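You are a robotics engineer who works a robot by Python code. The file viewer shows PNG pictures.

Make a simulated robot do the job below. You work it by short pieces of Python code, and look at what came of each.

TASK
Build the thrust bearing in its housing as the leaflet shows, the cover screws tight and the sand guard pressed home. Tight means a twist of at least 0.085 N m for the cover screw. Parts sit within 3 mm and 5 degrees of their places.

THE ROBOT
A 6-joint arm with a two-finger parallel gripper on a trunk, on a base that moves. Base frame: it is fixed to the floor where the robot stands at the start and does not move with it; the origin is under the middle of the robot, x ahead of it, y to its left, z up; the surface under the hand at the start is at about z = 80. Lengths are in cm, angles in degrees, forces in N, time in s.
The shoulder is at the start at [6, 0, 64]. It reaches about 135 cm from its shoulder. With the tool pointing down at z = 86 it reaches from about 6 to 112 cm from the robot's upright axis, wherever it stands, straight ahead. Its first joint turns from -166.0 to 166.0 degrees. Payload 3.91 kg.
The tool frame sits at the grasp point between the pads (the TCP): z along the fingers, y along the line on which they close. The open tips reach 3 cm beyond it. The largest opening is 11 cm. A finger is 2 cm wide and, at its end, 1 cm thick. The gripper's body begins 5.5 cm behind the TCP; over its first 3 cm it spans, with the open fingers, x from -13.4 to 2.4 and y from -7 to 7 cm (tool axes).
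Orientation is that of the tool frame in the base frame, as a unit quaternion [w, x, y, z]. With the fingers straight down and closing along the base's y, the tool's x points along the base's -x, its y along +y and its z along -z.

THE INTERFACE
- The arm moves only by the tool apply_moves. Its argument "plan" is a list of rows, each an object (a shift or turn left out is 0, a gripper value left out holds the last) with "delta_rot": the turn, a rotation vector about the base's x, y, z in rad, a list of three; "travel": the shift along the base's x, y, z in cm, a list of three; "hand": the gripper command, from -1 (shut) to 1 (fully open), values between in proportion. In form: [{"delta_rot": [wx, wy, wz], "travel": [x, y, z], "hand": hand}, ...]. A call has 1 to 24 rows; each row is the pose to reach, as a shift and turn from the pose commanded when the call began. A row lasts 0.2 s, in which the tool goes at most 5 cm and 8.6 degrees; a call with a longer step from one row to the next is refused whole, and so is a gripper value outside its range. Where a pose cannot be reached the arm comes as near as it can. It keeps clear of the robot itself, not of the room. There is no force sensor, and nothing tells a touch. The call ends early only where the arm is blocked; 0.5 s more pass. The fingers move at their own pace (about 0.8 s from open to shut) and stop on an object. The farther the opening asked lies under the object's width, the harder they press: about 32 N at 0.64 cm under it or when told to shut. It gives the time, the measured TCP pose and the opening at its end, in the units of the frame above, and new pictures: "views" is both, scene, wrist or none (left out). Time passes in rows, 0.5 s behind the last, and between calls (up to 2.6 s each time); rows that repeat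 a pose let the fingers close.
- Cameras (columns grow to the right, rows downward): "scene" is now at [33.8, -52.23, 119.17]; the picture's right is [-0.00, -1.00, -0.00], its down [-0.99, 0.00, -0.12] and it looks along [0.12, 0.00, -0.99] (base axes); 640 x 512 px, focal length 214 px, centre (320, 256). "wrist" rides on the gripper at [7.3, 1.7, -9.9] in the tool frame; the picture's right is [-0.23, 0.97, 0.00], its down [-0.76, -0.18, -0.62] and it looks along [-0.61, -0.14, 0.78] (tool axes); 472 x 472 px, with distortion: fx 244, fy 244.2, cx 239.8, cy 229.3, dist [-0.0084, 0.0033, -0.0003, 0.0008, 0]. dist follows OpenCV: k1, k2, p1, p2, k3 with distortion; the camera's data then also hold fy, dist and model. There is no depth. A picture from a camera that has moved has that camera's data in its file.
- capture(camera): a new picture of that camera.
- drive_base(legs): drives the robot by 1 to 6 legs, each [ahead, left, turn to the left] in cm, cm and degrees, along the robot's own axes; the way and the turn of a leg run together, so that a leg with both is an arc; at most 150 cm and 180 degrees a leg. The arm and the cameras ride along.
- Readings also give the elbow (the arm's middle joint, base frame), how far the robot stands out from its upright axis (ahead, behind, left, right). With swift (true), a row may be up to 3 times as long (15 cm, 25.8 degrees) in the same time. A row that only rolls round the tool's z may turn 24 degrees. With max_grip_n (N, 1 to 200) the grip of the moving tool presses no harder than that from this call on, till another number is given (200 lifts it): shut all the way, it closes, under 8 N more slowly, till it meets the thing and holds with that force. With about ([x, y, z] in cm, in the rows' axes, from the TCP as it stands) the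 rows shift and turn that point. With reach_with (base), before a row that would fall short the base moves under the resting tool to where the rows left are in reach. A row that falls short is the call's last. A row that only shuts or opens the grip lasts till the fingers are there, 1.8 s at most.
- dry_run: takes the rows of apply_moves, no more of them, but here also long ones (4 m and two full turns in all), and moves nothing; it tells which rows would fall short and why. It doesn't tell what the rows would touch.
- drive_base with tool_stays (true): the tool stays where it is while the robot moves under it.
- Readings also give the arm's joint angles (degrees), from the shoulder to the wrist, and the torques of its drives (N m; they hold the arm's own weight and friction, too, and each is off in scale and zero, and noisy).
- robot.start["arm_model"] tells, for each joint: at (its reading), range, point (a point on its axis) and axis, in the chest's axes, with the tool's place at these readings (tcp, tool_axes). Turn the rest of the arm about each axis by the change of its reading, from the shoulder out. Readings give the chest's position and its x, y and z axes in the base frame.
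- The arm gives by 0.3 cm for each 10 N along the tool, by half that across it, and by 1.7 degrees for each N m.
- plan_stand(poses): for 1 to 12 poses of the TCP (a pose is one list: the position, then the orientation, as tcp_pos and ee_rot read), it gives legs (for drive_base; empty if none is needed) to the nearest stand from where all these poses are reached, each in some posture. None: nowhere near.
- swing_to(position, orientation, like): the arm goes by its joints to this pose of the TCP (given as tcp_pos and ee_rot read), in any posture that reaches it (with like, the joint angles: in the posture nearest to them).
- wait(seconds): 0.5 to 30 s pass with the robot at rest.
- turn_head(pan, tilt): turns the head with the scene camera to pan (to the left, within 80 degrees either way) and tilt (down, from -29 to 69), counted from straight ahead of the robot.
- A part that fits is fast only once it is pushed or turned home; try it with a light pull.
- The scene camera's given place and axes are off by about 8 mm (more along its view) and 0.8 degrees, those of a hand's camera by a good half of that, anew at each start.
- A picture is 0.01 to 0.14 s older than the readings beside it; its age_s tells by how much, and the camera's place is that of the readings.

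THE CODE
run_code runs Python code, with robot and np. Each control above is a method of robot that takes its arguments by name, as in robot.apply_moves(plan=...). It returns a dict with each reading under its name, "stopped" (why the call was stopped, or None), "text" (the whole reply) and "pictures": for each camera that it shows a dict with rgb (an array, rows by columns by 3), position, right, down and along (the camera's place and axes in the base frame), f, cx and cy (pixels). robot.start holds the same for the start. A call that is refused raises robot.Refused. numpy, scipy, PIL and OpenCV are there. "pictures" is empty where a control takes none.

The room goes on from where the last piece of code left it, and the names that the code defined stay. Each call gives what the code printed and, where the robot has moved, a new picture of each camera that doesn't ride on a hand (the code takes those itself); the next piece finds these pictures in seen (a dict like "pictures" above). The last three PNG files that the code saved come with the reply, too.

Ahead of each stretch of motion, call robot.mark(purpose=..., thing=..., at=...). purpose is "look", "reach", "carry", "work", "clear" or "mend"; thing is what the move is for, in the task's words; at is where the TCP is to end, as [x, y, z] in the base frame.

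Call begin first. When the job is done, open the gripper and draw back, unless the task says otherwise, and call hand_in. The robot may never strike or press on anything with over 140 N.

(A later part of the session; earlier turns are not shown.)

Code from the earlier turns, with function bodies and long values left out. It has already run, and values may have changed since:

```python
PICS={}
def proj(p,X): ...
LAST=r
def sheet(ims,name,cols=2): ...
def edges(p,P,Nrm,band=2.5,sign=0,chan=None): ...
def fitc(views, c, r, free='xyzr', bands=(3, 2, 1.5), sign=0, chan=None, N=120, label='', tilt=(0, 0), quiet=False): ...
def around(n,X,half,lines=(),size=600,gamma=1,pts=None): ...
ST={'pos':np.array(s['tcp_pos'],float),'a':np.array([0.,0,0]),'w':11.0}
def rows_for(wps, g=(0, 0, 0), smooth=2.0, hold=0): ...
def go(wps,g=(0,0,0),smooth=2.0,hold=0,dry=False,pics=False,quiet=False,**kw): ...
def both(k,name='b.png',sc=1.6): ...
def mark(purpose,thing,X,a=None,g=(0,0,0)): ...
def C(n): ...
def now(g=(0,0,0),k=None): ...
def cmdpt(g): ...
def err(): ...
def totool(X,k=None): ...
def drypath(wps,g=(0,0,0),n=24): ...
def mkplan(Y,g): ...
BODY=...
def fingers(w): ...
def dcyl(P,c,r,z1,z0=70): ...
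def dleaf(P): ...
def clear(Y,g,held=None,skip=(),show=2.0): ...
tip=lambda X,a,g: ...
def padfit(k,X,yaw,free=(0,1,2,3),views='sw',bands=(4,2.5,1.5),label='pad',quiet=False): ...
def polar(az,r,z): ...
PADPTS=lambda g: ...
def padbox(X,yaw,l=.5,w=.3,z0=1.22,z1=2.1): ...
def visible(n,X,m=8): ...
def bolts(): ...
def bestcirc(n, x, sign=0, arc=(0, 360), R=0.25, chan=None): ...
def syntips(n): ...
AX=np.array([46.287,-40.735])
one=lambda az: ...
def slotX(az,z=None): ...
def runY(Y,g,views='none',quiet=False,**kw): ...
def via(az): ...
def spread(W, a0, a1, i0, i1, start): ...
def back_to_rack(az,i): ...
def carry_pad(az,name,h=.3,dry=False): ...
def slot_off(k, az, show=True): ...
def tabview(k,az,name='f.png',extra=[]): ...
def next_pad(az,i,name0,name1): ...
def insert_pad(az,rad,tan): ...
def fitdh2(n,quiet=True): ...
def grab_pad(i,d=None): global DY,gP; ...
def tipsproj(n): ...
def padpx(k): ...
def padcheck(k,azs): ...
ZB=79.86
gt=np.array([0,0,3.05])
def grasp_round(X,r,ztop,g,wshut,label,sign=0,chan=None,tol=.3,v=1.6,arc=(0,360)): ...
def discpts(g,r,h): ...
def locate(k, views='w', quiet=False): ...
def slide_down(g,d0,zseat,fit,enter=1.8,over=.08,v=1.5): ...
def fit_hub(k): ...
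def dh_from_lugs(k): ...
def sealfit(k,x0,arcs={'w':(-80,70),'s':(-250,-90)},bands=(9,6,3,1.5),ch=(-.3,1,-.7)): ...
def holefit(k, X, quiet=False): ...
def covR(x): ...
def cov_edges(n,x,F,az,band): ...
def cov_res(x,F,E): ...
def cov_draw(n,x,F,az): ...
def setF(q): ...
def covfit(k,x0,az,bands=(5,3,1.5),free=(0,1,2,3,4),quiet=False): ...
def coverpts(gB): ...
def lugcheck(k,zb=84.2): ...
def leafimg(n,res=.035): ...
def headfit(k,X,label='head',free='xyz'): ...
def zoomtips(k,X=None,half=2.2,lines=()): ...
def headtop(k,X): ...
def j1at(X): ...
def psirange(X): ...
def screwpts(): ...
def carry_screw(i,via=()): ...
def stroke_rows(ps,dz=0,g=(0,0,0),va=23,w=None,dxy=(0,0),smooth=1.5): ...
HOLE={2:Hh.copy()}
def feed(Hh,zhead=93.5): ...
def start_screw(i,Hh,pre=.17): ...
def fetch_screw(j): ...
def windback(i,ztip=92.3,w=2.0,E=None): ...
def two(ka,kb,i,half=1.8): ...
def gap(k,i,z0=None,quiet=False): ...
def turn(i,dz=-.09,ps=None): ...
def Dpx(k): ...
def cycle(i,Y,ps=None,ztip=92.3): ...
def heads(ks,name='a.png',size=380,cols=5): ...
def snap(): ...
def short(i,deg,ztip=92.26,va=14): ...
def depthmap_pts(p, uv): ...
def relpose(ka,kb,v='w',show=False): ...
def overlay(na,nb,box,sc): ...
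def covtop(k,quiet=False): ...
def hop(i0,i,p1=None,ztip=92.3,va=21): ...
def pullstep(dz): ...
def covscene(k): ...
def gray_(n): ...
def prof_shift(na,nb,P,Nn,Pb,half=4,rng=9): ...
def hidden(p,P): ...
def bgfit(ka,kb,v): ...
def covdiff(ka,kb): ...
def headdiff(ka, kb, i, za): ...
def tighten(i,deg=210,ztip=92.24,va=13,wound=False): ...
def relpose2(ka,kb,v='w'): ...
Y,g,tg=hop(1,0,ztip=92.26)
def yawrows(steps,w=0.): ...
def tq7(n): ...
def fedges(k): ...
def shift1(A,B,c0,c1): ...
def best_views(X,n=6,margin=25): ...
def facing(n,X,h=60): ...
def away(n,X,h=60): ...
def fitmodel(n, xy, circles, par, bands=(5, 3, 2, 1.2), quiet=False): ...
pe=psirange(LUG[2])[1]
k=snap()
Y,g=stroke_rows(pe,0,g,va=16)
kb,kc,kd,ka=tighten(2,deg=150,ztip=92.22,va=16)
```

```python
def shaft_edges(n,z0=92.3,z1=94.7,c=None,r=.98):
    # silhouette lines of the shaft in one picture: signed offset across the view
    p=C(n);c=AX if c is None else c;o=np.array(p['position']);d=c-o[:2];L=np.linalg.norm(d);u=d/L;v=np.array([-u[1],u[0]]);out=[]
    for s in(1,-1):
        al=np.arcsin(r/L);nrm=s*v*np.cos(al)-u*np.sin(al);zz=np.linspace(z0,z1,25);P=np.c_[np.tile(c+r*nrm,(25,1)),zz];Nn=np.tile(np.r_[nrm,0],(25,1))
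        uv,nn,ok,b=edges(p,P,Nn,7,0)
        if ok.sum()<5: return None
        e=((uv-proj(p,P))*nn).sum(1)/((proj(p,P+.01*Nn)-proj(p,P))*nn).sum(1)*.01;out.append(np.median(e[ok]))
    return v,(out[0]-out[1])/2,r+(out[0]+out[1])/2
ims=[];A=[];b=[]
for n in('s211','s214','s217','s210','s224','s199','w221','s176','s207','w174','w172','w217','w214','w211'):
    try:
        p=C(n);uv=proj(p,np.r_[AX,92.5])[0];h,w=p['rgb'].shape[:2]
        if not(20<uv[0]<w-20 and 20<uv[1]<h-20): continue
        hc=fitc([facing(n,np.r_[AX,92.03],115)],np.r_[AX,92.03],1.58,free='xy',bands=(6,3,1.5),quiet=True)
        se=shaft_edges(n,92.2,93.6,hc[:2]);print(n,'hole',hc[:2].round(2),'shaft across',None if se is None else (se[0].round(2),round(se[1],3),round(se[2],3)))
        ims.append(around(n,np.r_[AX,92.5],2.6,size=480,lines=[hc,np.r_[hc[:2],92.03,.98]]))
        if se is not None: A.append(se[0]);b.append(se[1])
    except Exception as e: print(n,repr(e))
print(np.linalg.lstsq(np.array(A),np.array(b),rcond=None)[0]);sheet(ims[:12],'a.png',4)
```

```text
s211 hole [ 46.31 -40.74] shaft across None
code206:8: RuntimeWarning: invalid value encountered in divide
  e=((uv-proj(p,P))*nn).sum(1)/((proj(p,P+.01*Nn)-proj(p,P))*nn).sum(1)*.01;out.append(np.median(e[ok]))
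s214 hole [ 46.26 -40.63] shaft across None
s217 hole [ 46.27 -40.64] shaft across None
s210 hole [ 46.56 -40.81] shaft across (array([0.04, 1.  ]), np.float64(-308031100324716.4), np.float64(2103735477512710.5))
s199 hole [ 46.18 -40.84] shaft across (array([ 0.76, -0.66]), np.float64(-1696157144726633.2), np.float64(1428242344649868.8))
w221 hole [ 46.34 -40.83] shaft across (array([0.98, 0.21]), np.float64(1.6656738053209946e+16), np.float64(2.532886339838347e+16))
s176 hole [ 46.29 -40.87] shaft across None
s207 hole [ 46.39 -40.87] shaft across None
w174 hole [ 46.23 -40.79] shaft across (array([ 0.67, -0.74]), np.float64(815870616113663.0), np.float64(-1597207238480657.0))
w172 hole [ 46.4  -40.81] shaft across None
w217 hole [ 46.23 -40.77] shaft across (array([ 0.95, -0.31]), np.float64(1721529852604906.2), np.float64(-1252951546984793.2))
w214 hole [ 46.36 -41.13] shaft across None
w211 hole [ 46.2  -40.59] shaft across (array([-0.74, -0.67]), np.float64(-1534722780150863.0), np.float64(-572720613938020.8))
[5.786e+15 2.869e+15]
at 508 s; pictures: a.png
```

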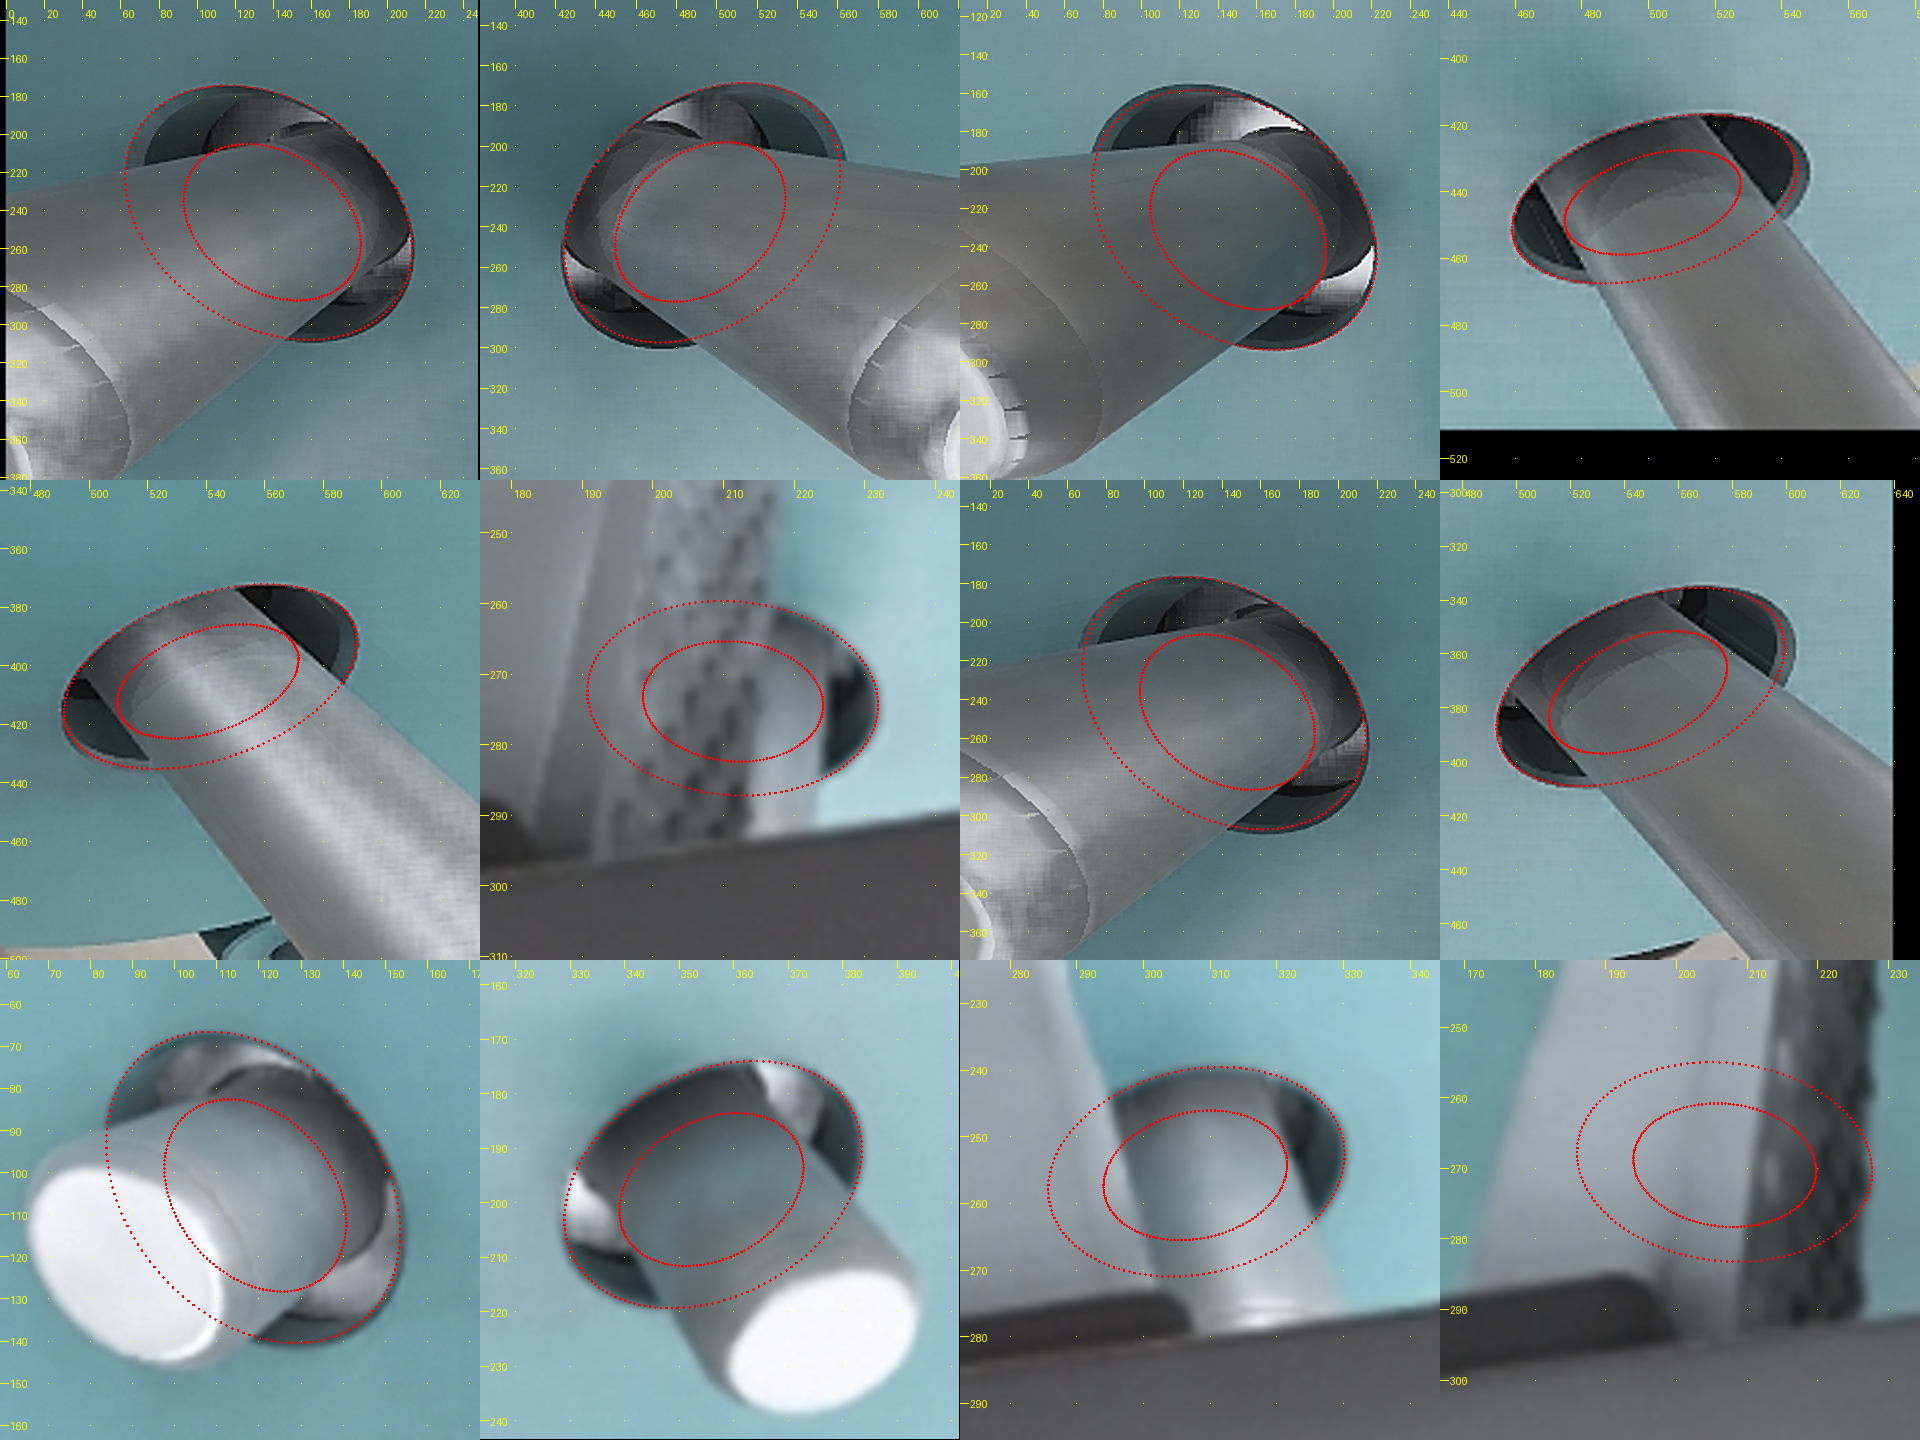

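```python
B0=np.array([35.82,-26.31,ZB+1.6]);G0=np.array([46.08,-58.96,ZB+1.2]);EE_=np.array([-.12,.17,.05])
g=gt.copy();p0=cmdpt(g);print(p0,ST)
W=[dict(p=p0+[0,0,1.9],v=1.3),dict(p=[39.0,-28.3,93.6],a=[-190,0],w=5,v=3.2),dict(p=np.r_[B0[:2],88.5]-EE_,a=[-180,0],w=6.2,v=3.2),dict(p=np.r_[B0[:2],83.0]-EE_,v=2.6)]
Y,g=rows_for(W,g,1.8);clear(Y,g,show=4);print(Y.round(1));print(drypath(W+[dict(d=[0,0,-2.2])],g)[:600])
```

```text
[ 45.66 -33.76  92.21] {'pos': array([ 45.66, -33.76,  95.26]), 'a': array([-206.366,    0.   ,    0.   ]), 'w': np.float64(2.0)}
11 rows; near: {('wcam', 'cover'): (2.65, 10), ('wcam', 'set screws'): (2.47, 10), ('fing', 'shaft'): (3.25, 11), ('fing', 'bench'): (3.14, 10), ('fing', 'cover'): (0.54, 11), ('fing', 'set screws'): (0.44, 11)}
[[  45.7  -33.8   92.5 -206.4    0.     0.     2. ]
 [  45.6  -33.7   93.4 -206.1    0.     0.     2. ]
 [  44.5  -32.8   94.  -203.5    0.     0.     2.5]
 [  42.4  -31.1   93.9 -198.4    0.     0.     3.5]
 [  40.2  -29.3   93.6 -193.     0.     0.     4.4]
 [  38.4  -28.    92.4 -188.     0.     0.     5.2]
 [  37.   -27.1   90.2 -183.4    0.     0.     5.8]
 [  36.1  -26.6   87.8 -180.5    0.     0.     6.1]
 [  35.9  -26.5   85.5 -180.     0.     0.     6.2]
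 [  35.9  -26.5   83.6 -180.     0.     0.     6.2]
 [  35.9  -26.5   83.  -180.     0.     0.     6.2]]
every row is in reach
at 508 s; pictures: scene
```

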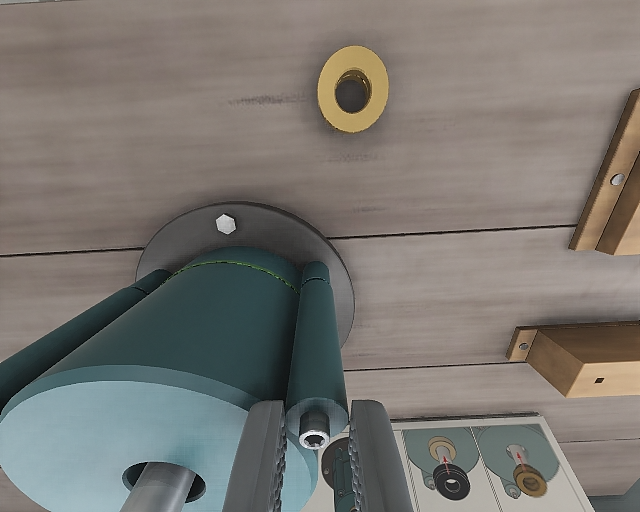

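```python
for ps in(-200,-180,-165,-150,-135):
    Yt=np.array([np.r_[B0[:2],z,ps,0,0,6.2] for z in(84,80.8)]);print('bush',ps,end=' ');clear(Yt,gt,show=7,skip=[('fing','bench')])
for ps in(-200,-180,-165,-150,-135,-120):
    Yt=np.array([np.r_[G0[:2],z,ps,0,0,7.2] for z in(84,80.1)]);print('guard',ps,end=' ');clear(Yt,gt,show=7,skip=[('fing','bench')])
print({k:(v.min(0).round(1),v.max(0).round(1)) for k,v in BODY.items()})
```

```text
bush -200 2 rows; near: {('palm', 'cover'): (5.03, 1), ('wcam', 'shaft'): (5.58, 1), ('wcam', 'cover'): (0.3, 1), ('wcam', 'set screws'): (0.63, 1)}
bush -180 2 rows; near: {('palm', 'cover'): (3.71, 1), ('palm', 'set screws'): (5.16, 1), ('wcam', 'cover'): (1.23, 1), ('wcam', 'set screws'): (1.8, 1)}
bush -165 2 rows; near: {('palm', 'cover'): (3.19, 1), ('palm', 'set screws'): (3.78, 1), ('wcam', 'cover'): (3.45, 1), ('wcam', 'set screws'): (4.04, 1), ('fing', 'cover'): (6.88, 2)}
bush -150 2 rows; near: {('palm', 'cover'): (3.12, 1), ('palm', 'set screws'): (3.7, 1), ('wcam', 'cover'): (5.06, 1), ('wcam', 'set screws'): (5.65, 1), ('fing', 'cover'): (6.29, 2), ('fing', 'set screws'): (6.89, 2)}
bush -135 2 rows; near: {('palm', 'cover'): (3.88, 1), ('palm', 'set screws'): (4.48, 1), ('head', 'cover'): (5.54, 2), ('wcam', 'cover'): (5.93, 1), ('wcam', 'set screws'): (6.52, 1), ('fing', 'cover'): (6.2, 1), ('fing', 'set screws'): (6.8, 1)}
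guard -200 2 rows; near: {('palm', 'cover'): (4.25, 1), ('palm', 'set screws'): (6.83, 1), ('head', 'cover'): (4.13, 1), ('head', 'set screws'): (4.73, 1), ('wcam', 'leaflet'): (5.53, 1), ('fing', 'cover'): (6.82, 1)}
guard -180 2 rows; near: {('palm', 'cover'): (5.08, 1), ('palm', 'set screws'): (6.62, 1), ('head', 'cover'): (6.85, 2), ('wcam', 'leaflet'): (4.62, 1), ('fing', 'cover'): (6.88, 2)}
guard -165 2 rows; near: {('palm', 'cover'): (4.44, 1), ('wcam', 'leaflet'): (4.31, 1), ('fing', 'cover'): (6.78, 2)}
guard -150 2 rows; near: {('palm', 'cover'): (4.02, 1), ('wcam', 'leaflet'): (3.58, 1)}
guard -135 2 rows; near: {('palm', 'cover'): (4.55, 1), ('palm', 'set screws'): (6.57, 1), ('wcam', 'leaflet'): (5.07, 1), ('wcam', 'cover'): (5.37, 1), ('wcam', 'set screws'): (6.39, 1)}
guard -120 2 rows; near: {('palm', 'leaflet'): (6.99, 1), ('palm', 'cover'): (5.89, 1), ('palm', 'set screws'): (6.64, 1), ('wcam', 'cover'): (3.03, 1), ('wcam', 'set screws'): (5.7, 1)}
{'palm': (array([ -4.,  -7., -24.]), array([ 4. ,  7. , -5.5])), 'head': (array([-11.6,  -6. , -17. ]), array([-4.2,  6. , -3.8])), 'wcam': (array([  2.4,  -1.5, -14.5]), array([10.5,  5. , -8.5]))}
at 508 s; pictures: none, as the robot has not moved
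```

```python
g=gt.copy();PS=-158
W=[dict(p=p0+[0,0,1.9],a=[-203,0],v=1.3),dict(p=[39.0,-28.3,93.6],a=[-179,0],w=5,v=3.2),dict(p=np.r_[B0[:2],88.5]-EE_,a=[-162,0],w=6.2,v=3.2),dict(p=np.r_[B0[:2],82.6]-EE_,a=[PS,0],v=2.6)]
Y,g=rows_for(W,g,1.8);clear(Y,g,show=4);print(drypath(W+[dict(d=[0,0,-1.8])],g)[:300])
mark('reach','brass bush',np.r_[B0[:2],80.85],[PS,0],g)
r=runY(Y,g);k=snap();print(k)
xs=fitc(['s%d'%k],B0,2.07,free='xy',bands=(8,4,1.5),label='s');xw=fitc(['w%d'%k],B0,2.07,free='xy',bands=(5,3,1.5),label='w')
print('tips',now(gt),'err',err());zoomtips(k,B0,5,lines=[xs,xw])
```

```text
11 rows; near: {('palm', 'cover'): (3.43, 10), ('palm', 'set screws'): (3.65, 10), ('fing', 'shaft'): (3.25, 11), ('fing', 'bench'): (2.74, 10), ('fing', 'cover'): (0.58, 11), ('fing', 'set screws'): (0.44, 11)}
every row is in reach
t 511.1 tcp [35.73, -26.28, 85.65] ang [-157.85   -0.07   -0.25] w 6.19 | err [-0.21  0.2   0.05] [0.2  0.16 0.15] stop None
   j [41.6, -17.0, 0.0, 128.9, 0.1, 68.3, 116.2] tq [1.95, -7.23, -0.23, -15.97, -0.03, -0.2, -0.23]
225
s c [ 35.874 -26.33   81.46 ] r 2.070  n 119 inl 0.58 med 0.38
w c [ 35.792 -26.337  81.46 ] r 2.070  n 120 inl 0.44 med 0.55
tips [ 35.753 -26.275  82.608] err [-0.181  0.193  0.058]
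at 511 s; pictures: scene, a.png
```

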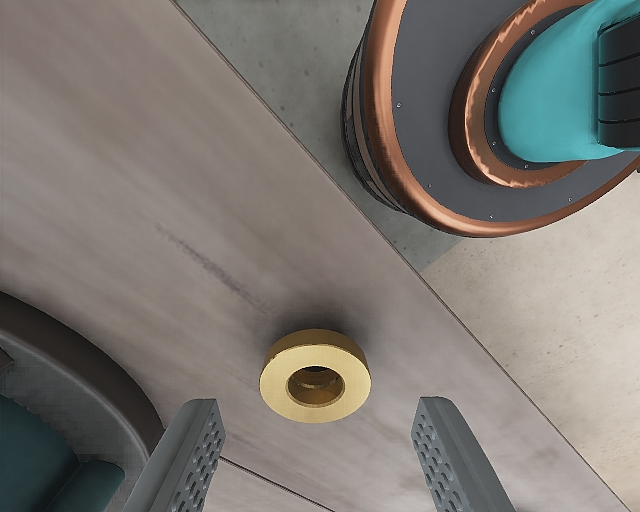

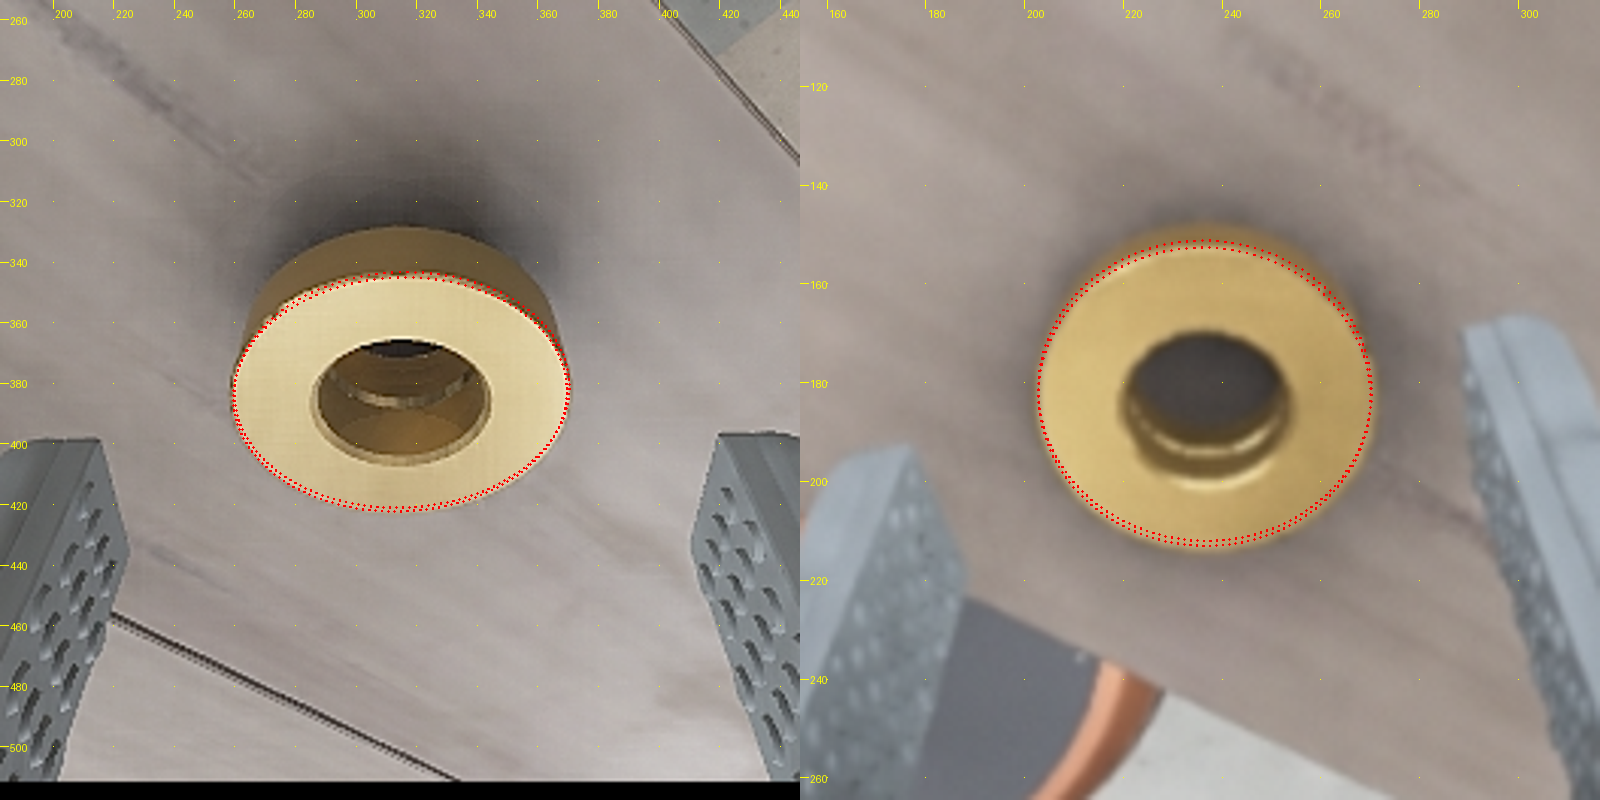

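```python
xb=fitc(['s%d'%k,'w%d'%k],np.r_[35.84,-26.33,81.5],2.09,free='xyzr',bands=(2.5,1.5,1.2),label='stereo')
d=np.r_[xb[:2],xb[2]-.58]-now(gt);print(d)
go([dict(d=d,w=5.4,v=1.0)],gt,smooth=1.2);k=snap()
xb=fitc(['s%d'%k,'w%d'%k],xb[:3],xb[3],free='xyz',bands=(5,2.5,1.2),label='stereo');t=totool(xb[:3]);print('top in tool',t)
if abs(t[0])<.3 and abs(t[1])<.3 and 2.3<t[2]<2.62:
    runY(np.r_[ST['pos'],ST['a'],3.2][None],np.zeros(3));k=snap()
    xb=fitc(['s%d'%k,'w%d'%k],xb[:3],xb[3],free='xyz',bands=(5,2.5,1.2),label='stereo');print('top in tool',totool(xb[:3]))
zoomtips(k,xb[:3],4,lines=[xb])
```

```text
stereo c [ 35.8   -26.349  81.518] r 2.081  n 238 inl 0.72 med 0.30
[ 0.046 -0.074 -1.67 ]
t 512.2 tcp [35.89, -26.46, 83.84] ang [-157.85   -0.16   -0.38] w 5.39 | err [-0.1   0.09 -0.09] [0.29 0.29 0.15] stop None
   j [41.7, -16.2, 0.0, 130.0, 0.1, 66.4, 116.1] tq [2.38, -8.48, 0.74, -15.1, 0.1, -0.14, -0.22]
stereo c [ 35.754 -26.314  81.411] r 2.081  n 240 inl 0.71 med 0.29
top in tool [-0.036 -0.131  2.512]
t 513.1 tcp [35.9, -26.46, 83.82] ang [-157.99   -0.16    0.2 ] w 4.08 | err [-0.09  0.09 -0.11] [-0.25  0.07  0.01] stop None
   j [41.5, -16.3, 0.0, 130.2, -0.1, 66.0, 116.4] tq [1.87, -8.32, 0.26, -16.32, 0.07, -0.04, -0.19]
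stereo c [ 35.817 -26.444  81.438] r 2.081  n 236 inl 0.64 med 0.42
top in tool [-0.045 -0.032  2.482]
at 513 s; pictures: scene, a.png
```

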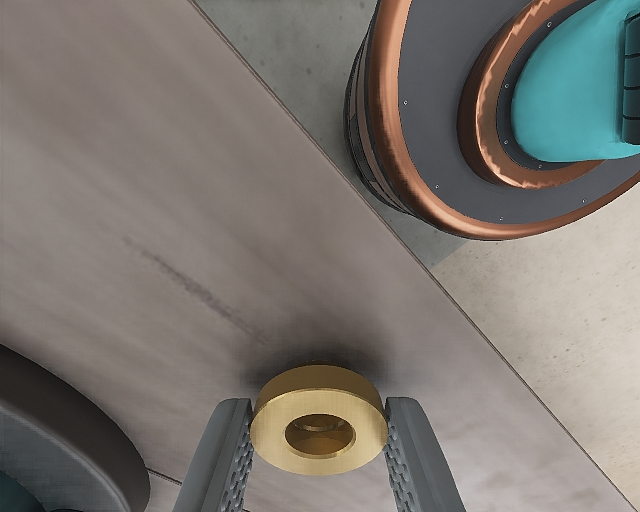

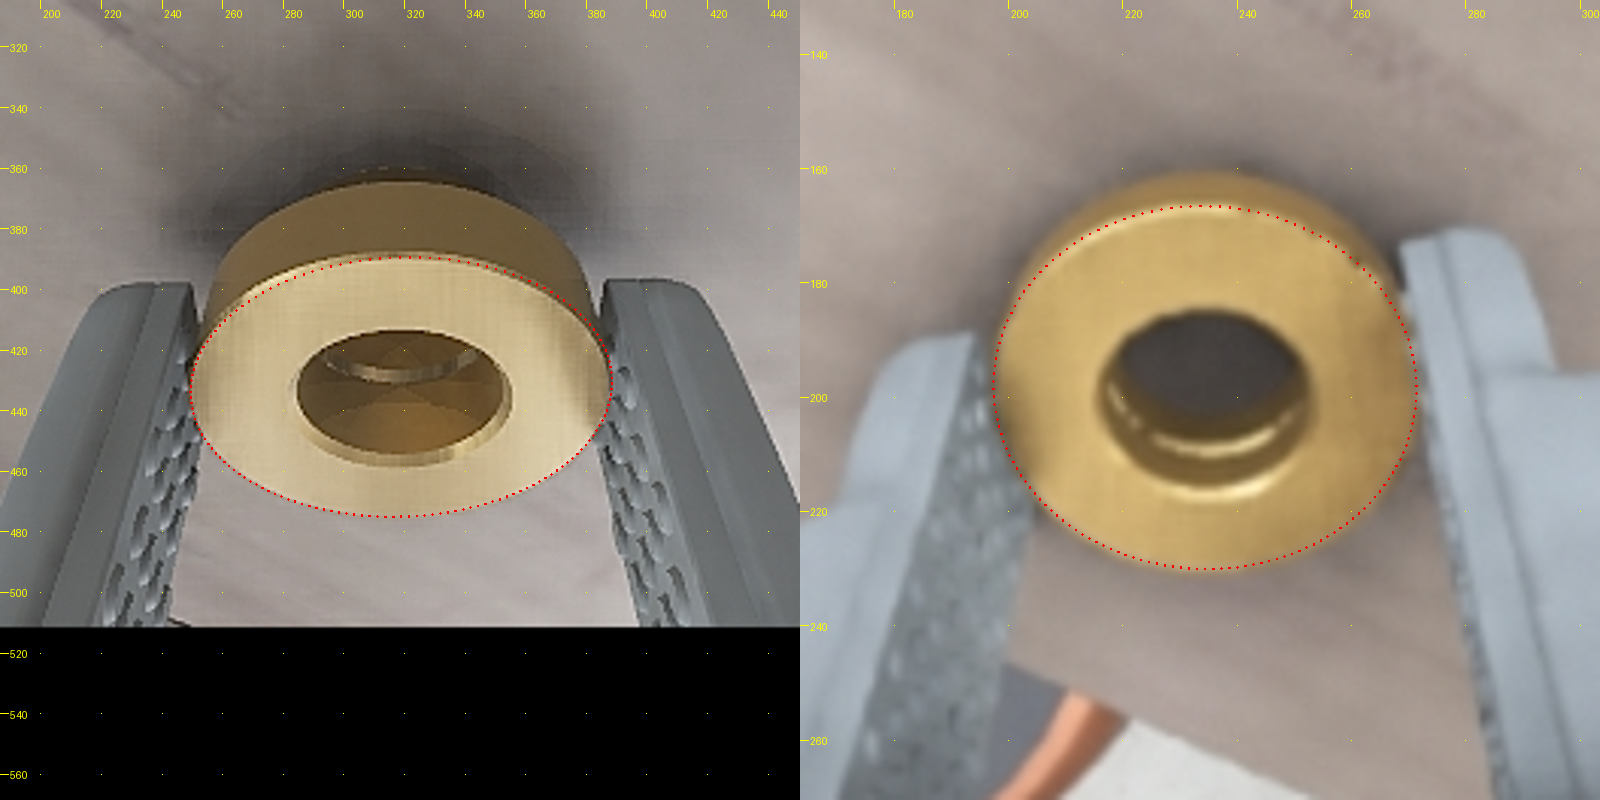

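```python
tb=totool(xb[:3]);gb=tb+[0,0,1.6];p0=cmdpt(gb);print(p0)
tgt=np.r_[AX,96.3]-EE_
W=[dict(p=p0+[0,0,4],v=2.2),dict(p=p0+[.3,-.4,14.5],v=3.8),dict(p=np.r_[p0[:2]+(tgt[:2]-p0[:2])*.3,97.8],v=3.8),dict(p=np.r_[tgt[:2],97.6],v=3.4),dict(p=tgt,v=1.0)]
Y,g=rows_for(W,gb,1.8);clear(Y,g,held=discpts(gb,2.1,1.6),show=3.5,skip=[('fing','bench'),('held','bench')]);print(Y.round(1)[:,:3])
mark('carry','brass bush',np.r_[AX,92.03-.8],[PS,0],gb)
r=runY(Y,g);k=snap();print(k,now(gb),'err',err())
xb=fitc(['s%d'%k,'w%d'%k],now(tb),2.081,free='xyzab',bands=(4,2.5,1.2),label='bush');print('top in tool',totool(xb[:3]))
zoomtips(k,np.r_[AX,95],5,lines=[xb,np.r_[AX,95,.8],np.r_[AX,92.03,1.58]]);both(k)
```

```text
[ 35.933 -26.54   79.848]
13 rows; near: {('palm', 'cover'): (2.85, 13), ('palm', 'set screws'): (3.29, 13), ('fing', 'shaft'): (2.22, 12), ('held', 'shaft'): (1.43, 12)}
[[ 35.9 -26.5  80.5]
 [ 35.9 -26.5  82.3]
 [ 36.  -26.6  85.1]
 [ 36.1 -26.7  88.7]
 [ 36.3 -27.   92.4]
 [ 37.2 -28.3  95.4]
 [ 39.  -30.7  97.2]
 [ 40.9 -33.4  97.7]
 [ 42.9 -36.1  97.7]
 [ 44.9 -38.8  97.6]
 [ 46.2 -40.6  97.2]
 [ 46.4 -40.9  96.5]
 [ 46.4 -40.9  96.2]]
t 516.2 tcp [46.42, -40.78, 100.18] ang [-157.99   -0.16    0.2 ] w 4.08 | err [-0.04  0.14 -0.15] [-0.25  0.07  0.01] stop None
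   j [45.4, -2.3, 0.0, 100.0, -0.1, 82.1, 112.5] tq [2.3, -27.8, 0.3, -17.29, 0.0, -0.12, -0.24]
228 [ 46.328 -40.809  96.159] err [-0.078  0.107 -0.091]
bush c [ 46.365 -40.836  97.802] r 2.081 ('tilt', array([1.045, 0.471])) n 240 inl 0.68 med 0.28
top in tool [-0.023  0.01   2.439]
at 516 s; pictures: scene, a.png, b.png
```

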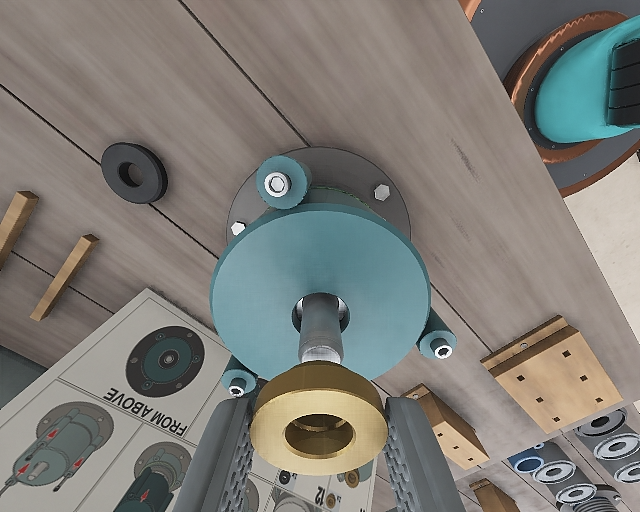

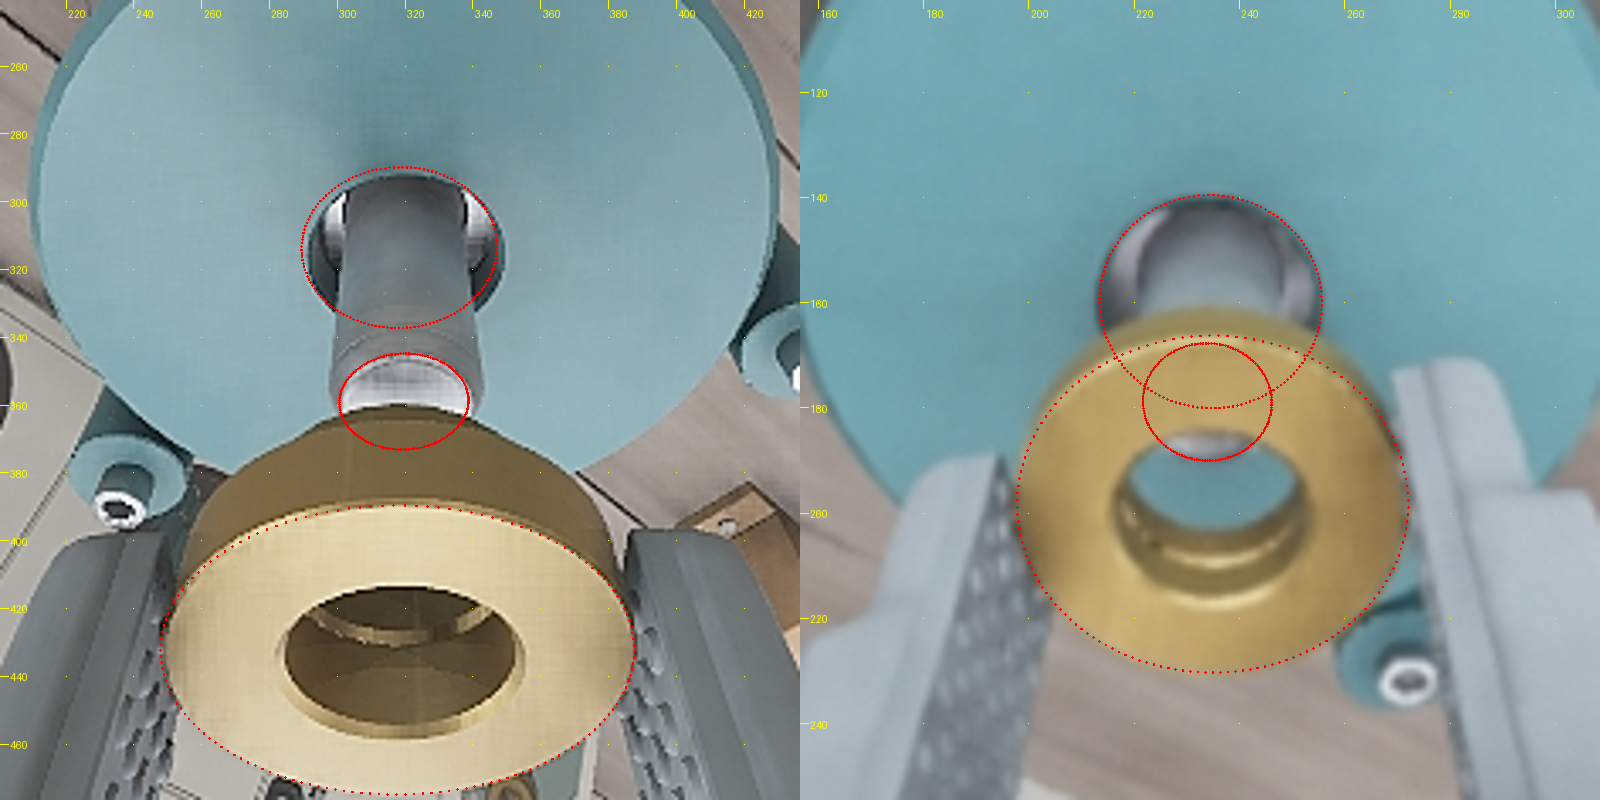

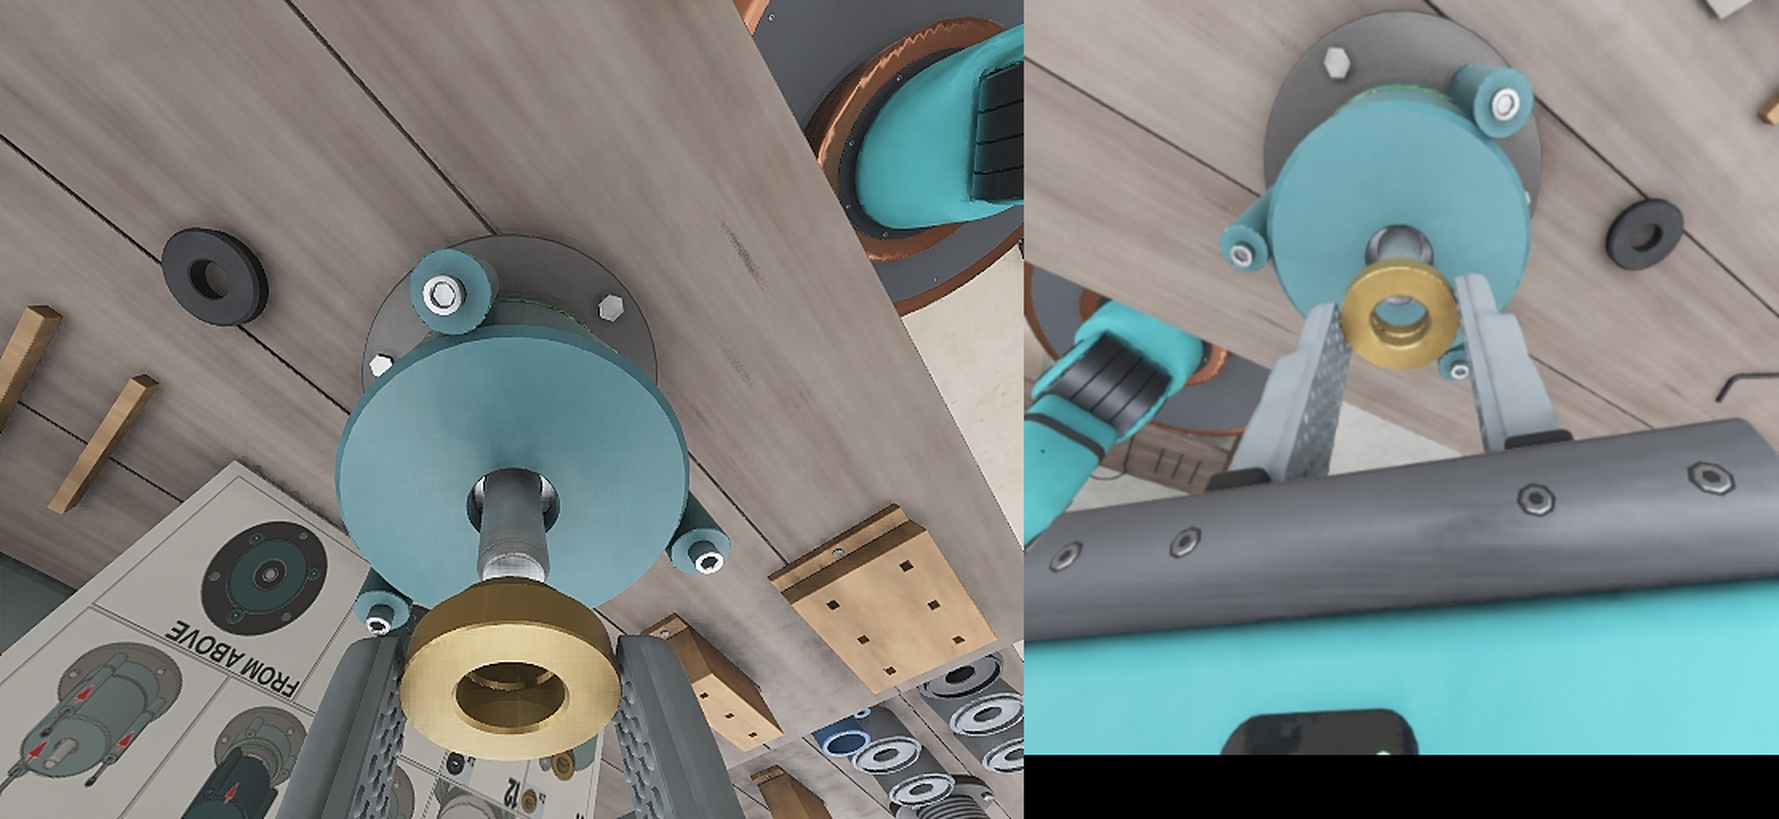

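```python
def axis_now(k,quiet=False):
    s,w='s%d'%k,'w%d'%k;X=np.r_[AX,92.03]
    c1=fitc([facing(s,X,100),facing(w,X,100)],X,5.87,free='xyzr',bands=(4,2.5,1.2),label='cover top',quiet=quiet)
    return c1
c1=axis_now(k);X=np.r_[AX,92.03]
h1=fitc([facing('s%d'%k,X,110),facing('w%d'%k,X,90)],c1[:3],1.58,free='xyzr',bands=(3,2,1.2),label='hole')
s1=fitc([facing('s%d'%k,X,95),away('w%d'%k,X,40)],np.r_[h1[:2],h1[2]+2.97],.8,free='xyz',bands=(3,2,1.2),label='shaft top')
xb=fitc(['s%d'%k,'w%d'%k],now(tb),2.081,free='xyz',bands=(3,2,1.2),label='bush');tb=totool(xb[:3]);gb=tb+[0,0,1.6];print(tb,now(gb))
zoomtips(k,np.r_[AX,94],3,lines=[h1,s1])
```

```text
cover top c [ 46.462 -40.574  92.031] r 5.919  n 131 inl 0.54 med 0.42
hole c [ 46.295 -40.622  92.165] r 1.585  n 133 inl 0.67 med 0.27
shaft top c [ 46.328 -40.688  94.953] r 0.800  n 89 inl 0.85 med 0.14
bush c [ 46.36  -40.798  97.801] r 2.081  n 239 inl 0.61 med 0.38
[-0.013 -0.027  2.439] [ 46.359 -40.802  96.201]
at 516 s; pictures: a.png
```

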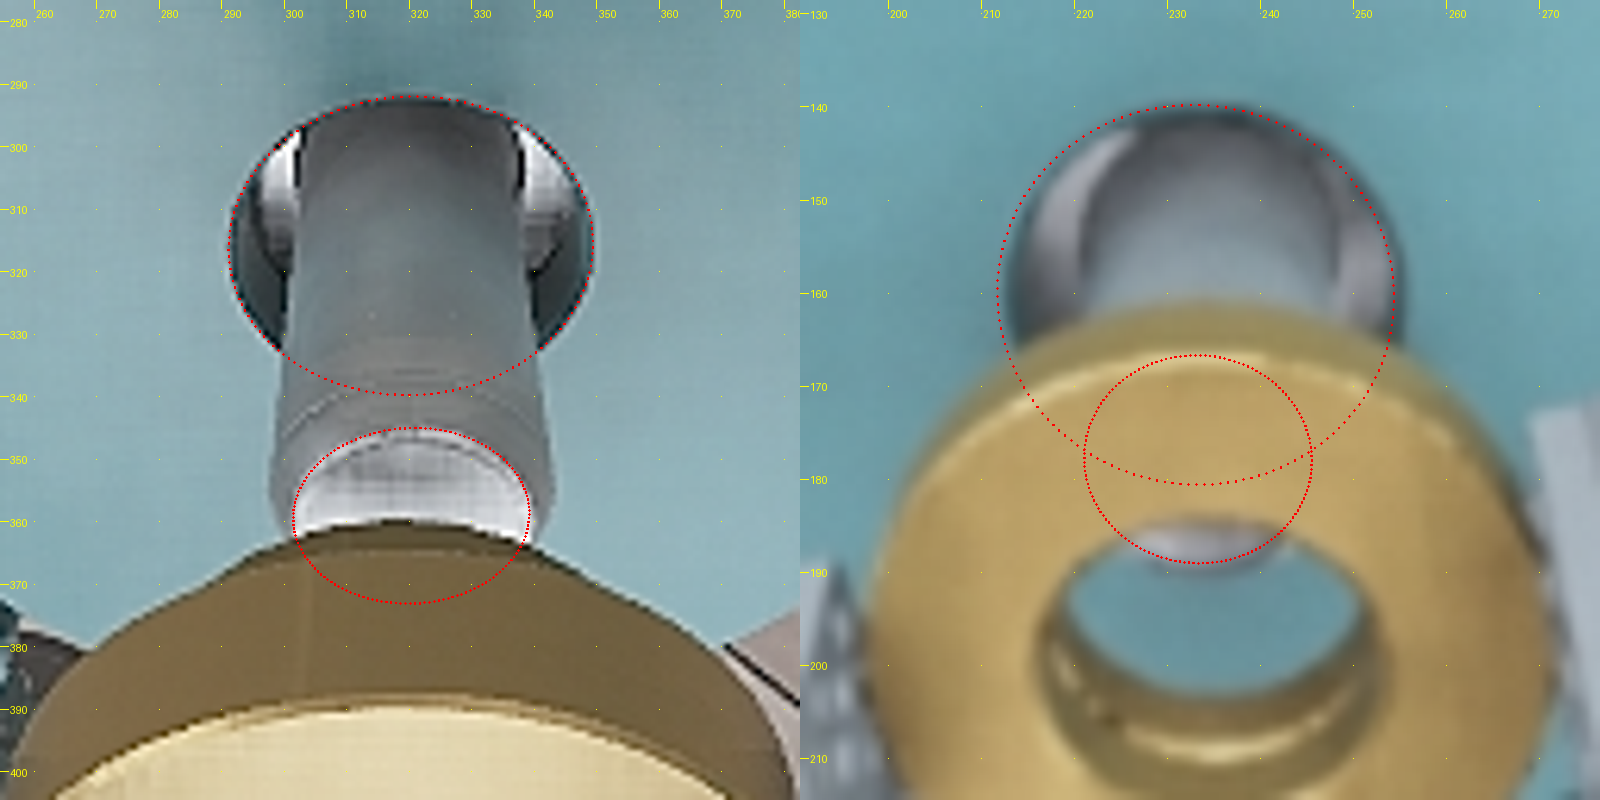

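```python
tq0=np.array(LAST['joint torques'])
go([dict(d=[-.03,.08,-.5],n=1.2),dict(d=[0,0,-1.4],v=.6),dict(d=[0,0,-1.7],v=.9)],gb,smooth=1.0);k=snap();print(k,now(gb),'err',err())
xb=fitc(['s%d'%k,'w%d'%k],now(tb),2.081,free='xyzab',bands=(4,2.5,1.2),label='bush');print('top in tool',totool(xb[:3]))
c1=axis_now(k);zoomtips(k,np.r_[AX,93.5],4,lines=[xb])
```

```text
t 518.0 tcp [46.33, -40.68, 96.73] ang [-157.99   -0.13    0.09] w 4.08 | err [-0.1   0.16 -0.  ] [-0.13  0.09  0.01] stop None
   j [45.4, -2.0, 0.0, 103.4, 0.0, 78.5, 112.5] tq [3.29, -26.69, 0.84, -15.81, -0.18, -0.38, -0.34]
229 [ 46.274 -40.733  92.716] err [-0.129  0.09   0.023]
bush c [ 46.275 -40.745  94.315] r 2.081 ('tilt', array([0.821, 0.602])) n 227 inl 0.72 med 0.33
top in tool [-0.019 -0.015  2.44 ]
cover top c [ 46.442 -40.661  92.149] r 5.948  n 122 inl 0.79 med 0.21
at 518 s; pictures: scene, a.png
```

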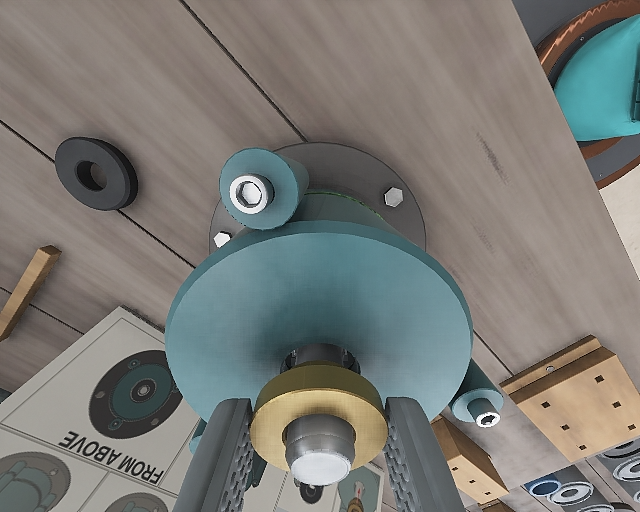

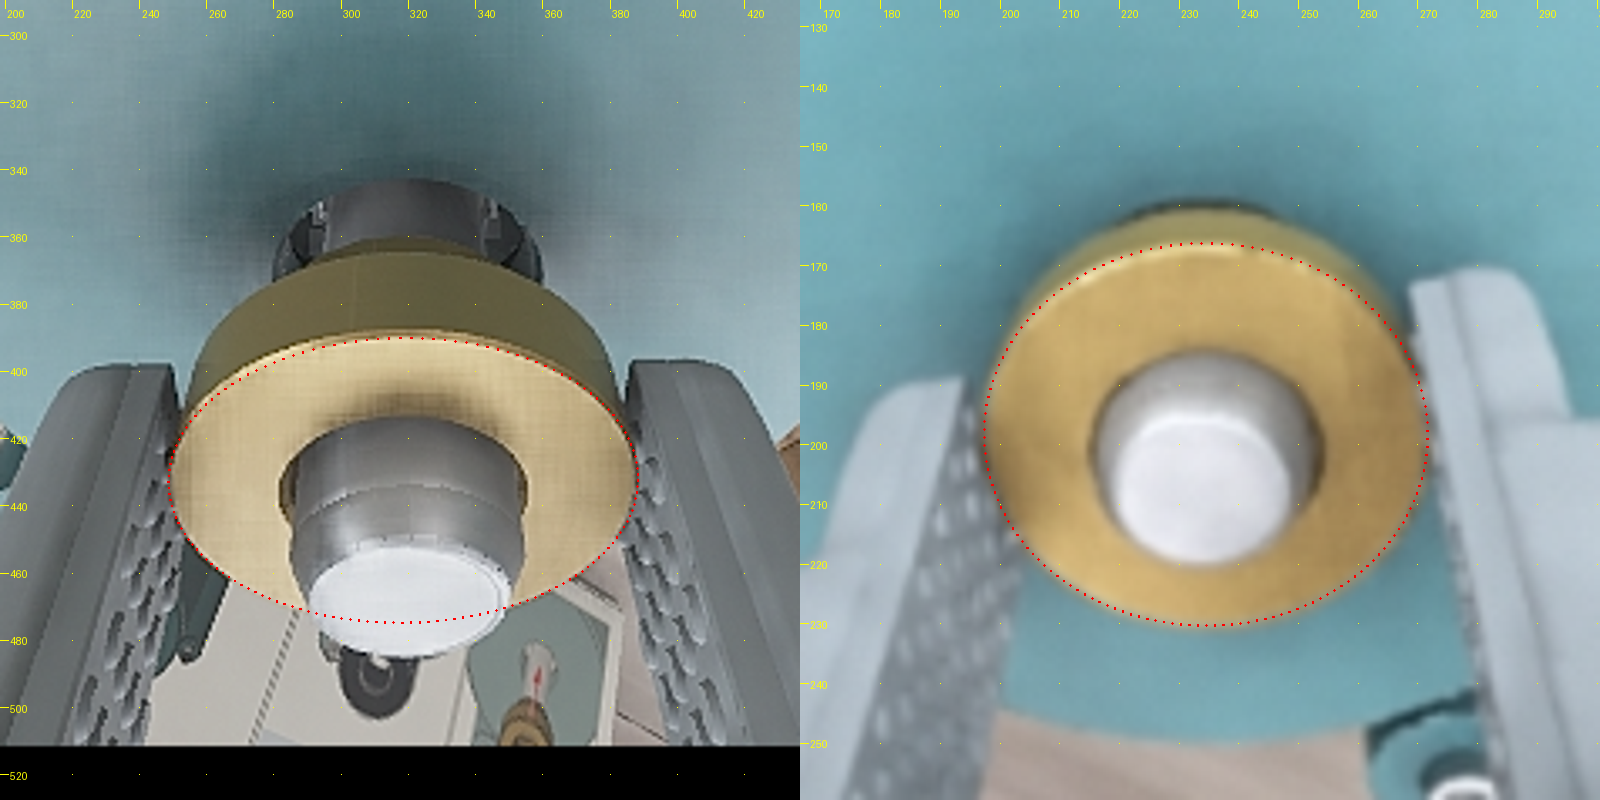

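```python
go([dict(d=[0,0,-1.7],v=.45)],gb,smooth=1.0);k=snap();print(k,now(gb),'err',err())
xb=fitc(['s%d'%k,'w%d'%k],now(tb),2.081,free='xyzab',bands=(4,2.5,1.2),label='bush');print('top in tool',totool(xb[:3]))
c1=axis_now(k);zoomtips(k,np.r_[AX,92.8],4,lines=[xb])
```

```text
t 519.2 tcp [46.24, -40.73, 95.39] ang [-157.99   -0.02    0.11] w 4.08 | err [-0.19  0.11  0.36] [-0.11 -0.02  0.01] stop None
   j [45.4, -1.9, 0.0, 104.7, 0.0, 77.0, 112.5] tq [3.67, -22.76, 0.31, -14.75, -0.4, -0.45, -0.28]
230 [ 46.282 -40.748  91.315] err [-0.129  0.071  0.323]
bush c [ 46.277 -40.772  92.883] r 2.081 ('tilt', array([0.651, 0.554])) n 204 inl 0.65 med 0.34
top in tool [-0.026 -0.006  2.472]
cover top c [ 46.261 -40.732  92.154] r 5.806  n 100 inl 0.75 med 0.24
at 519 s; pictures: scene, a.png
```

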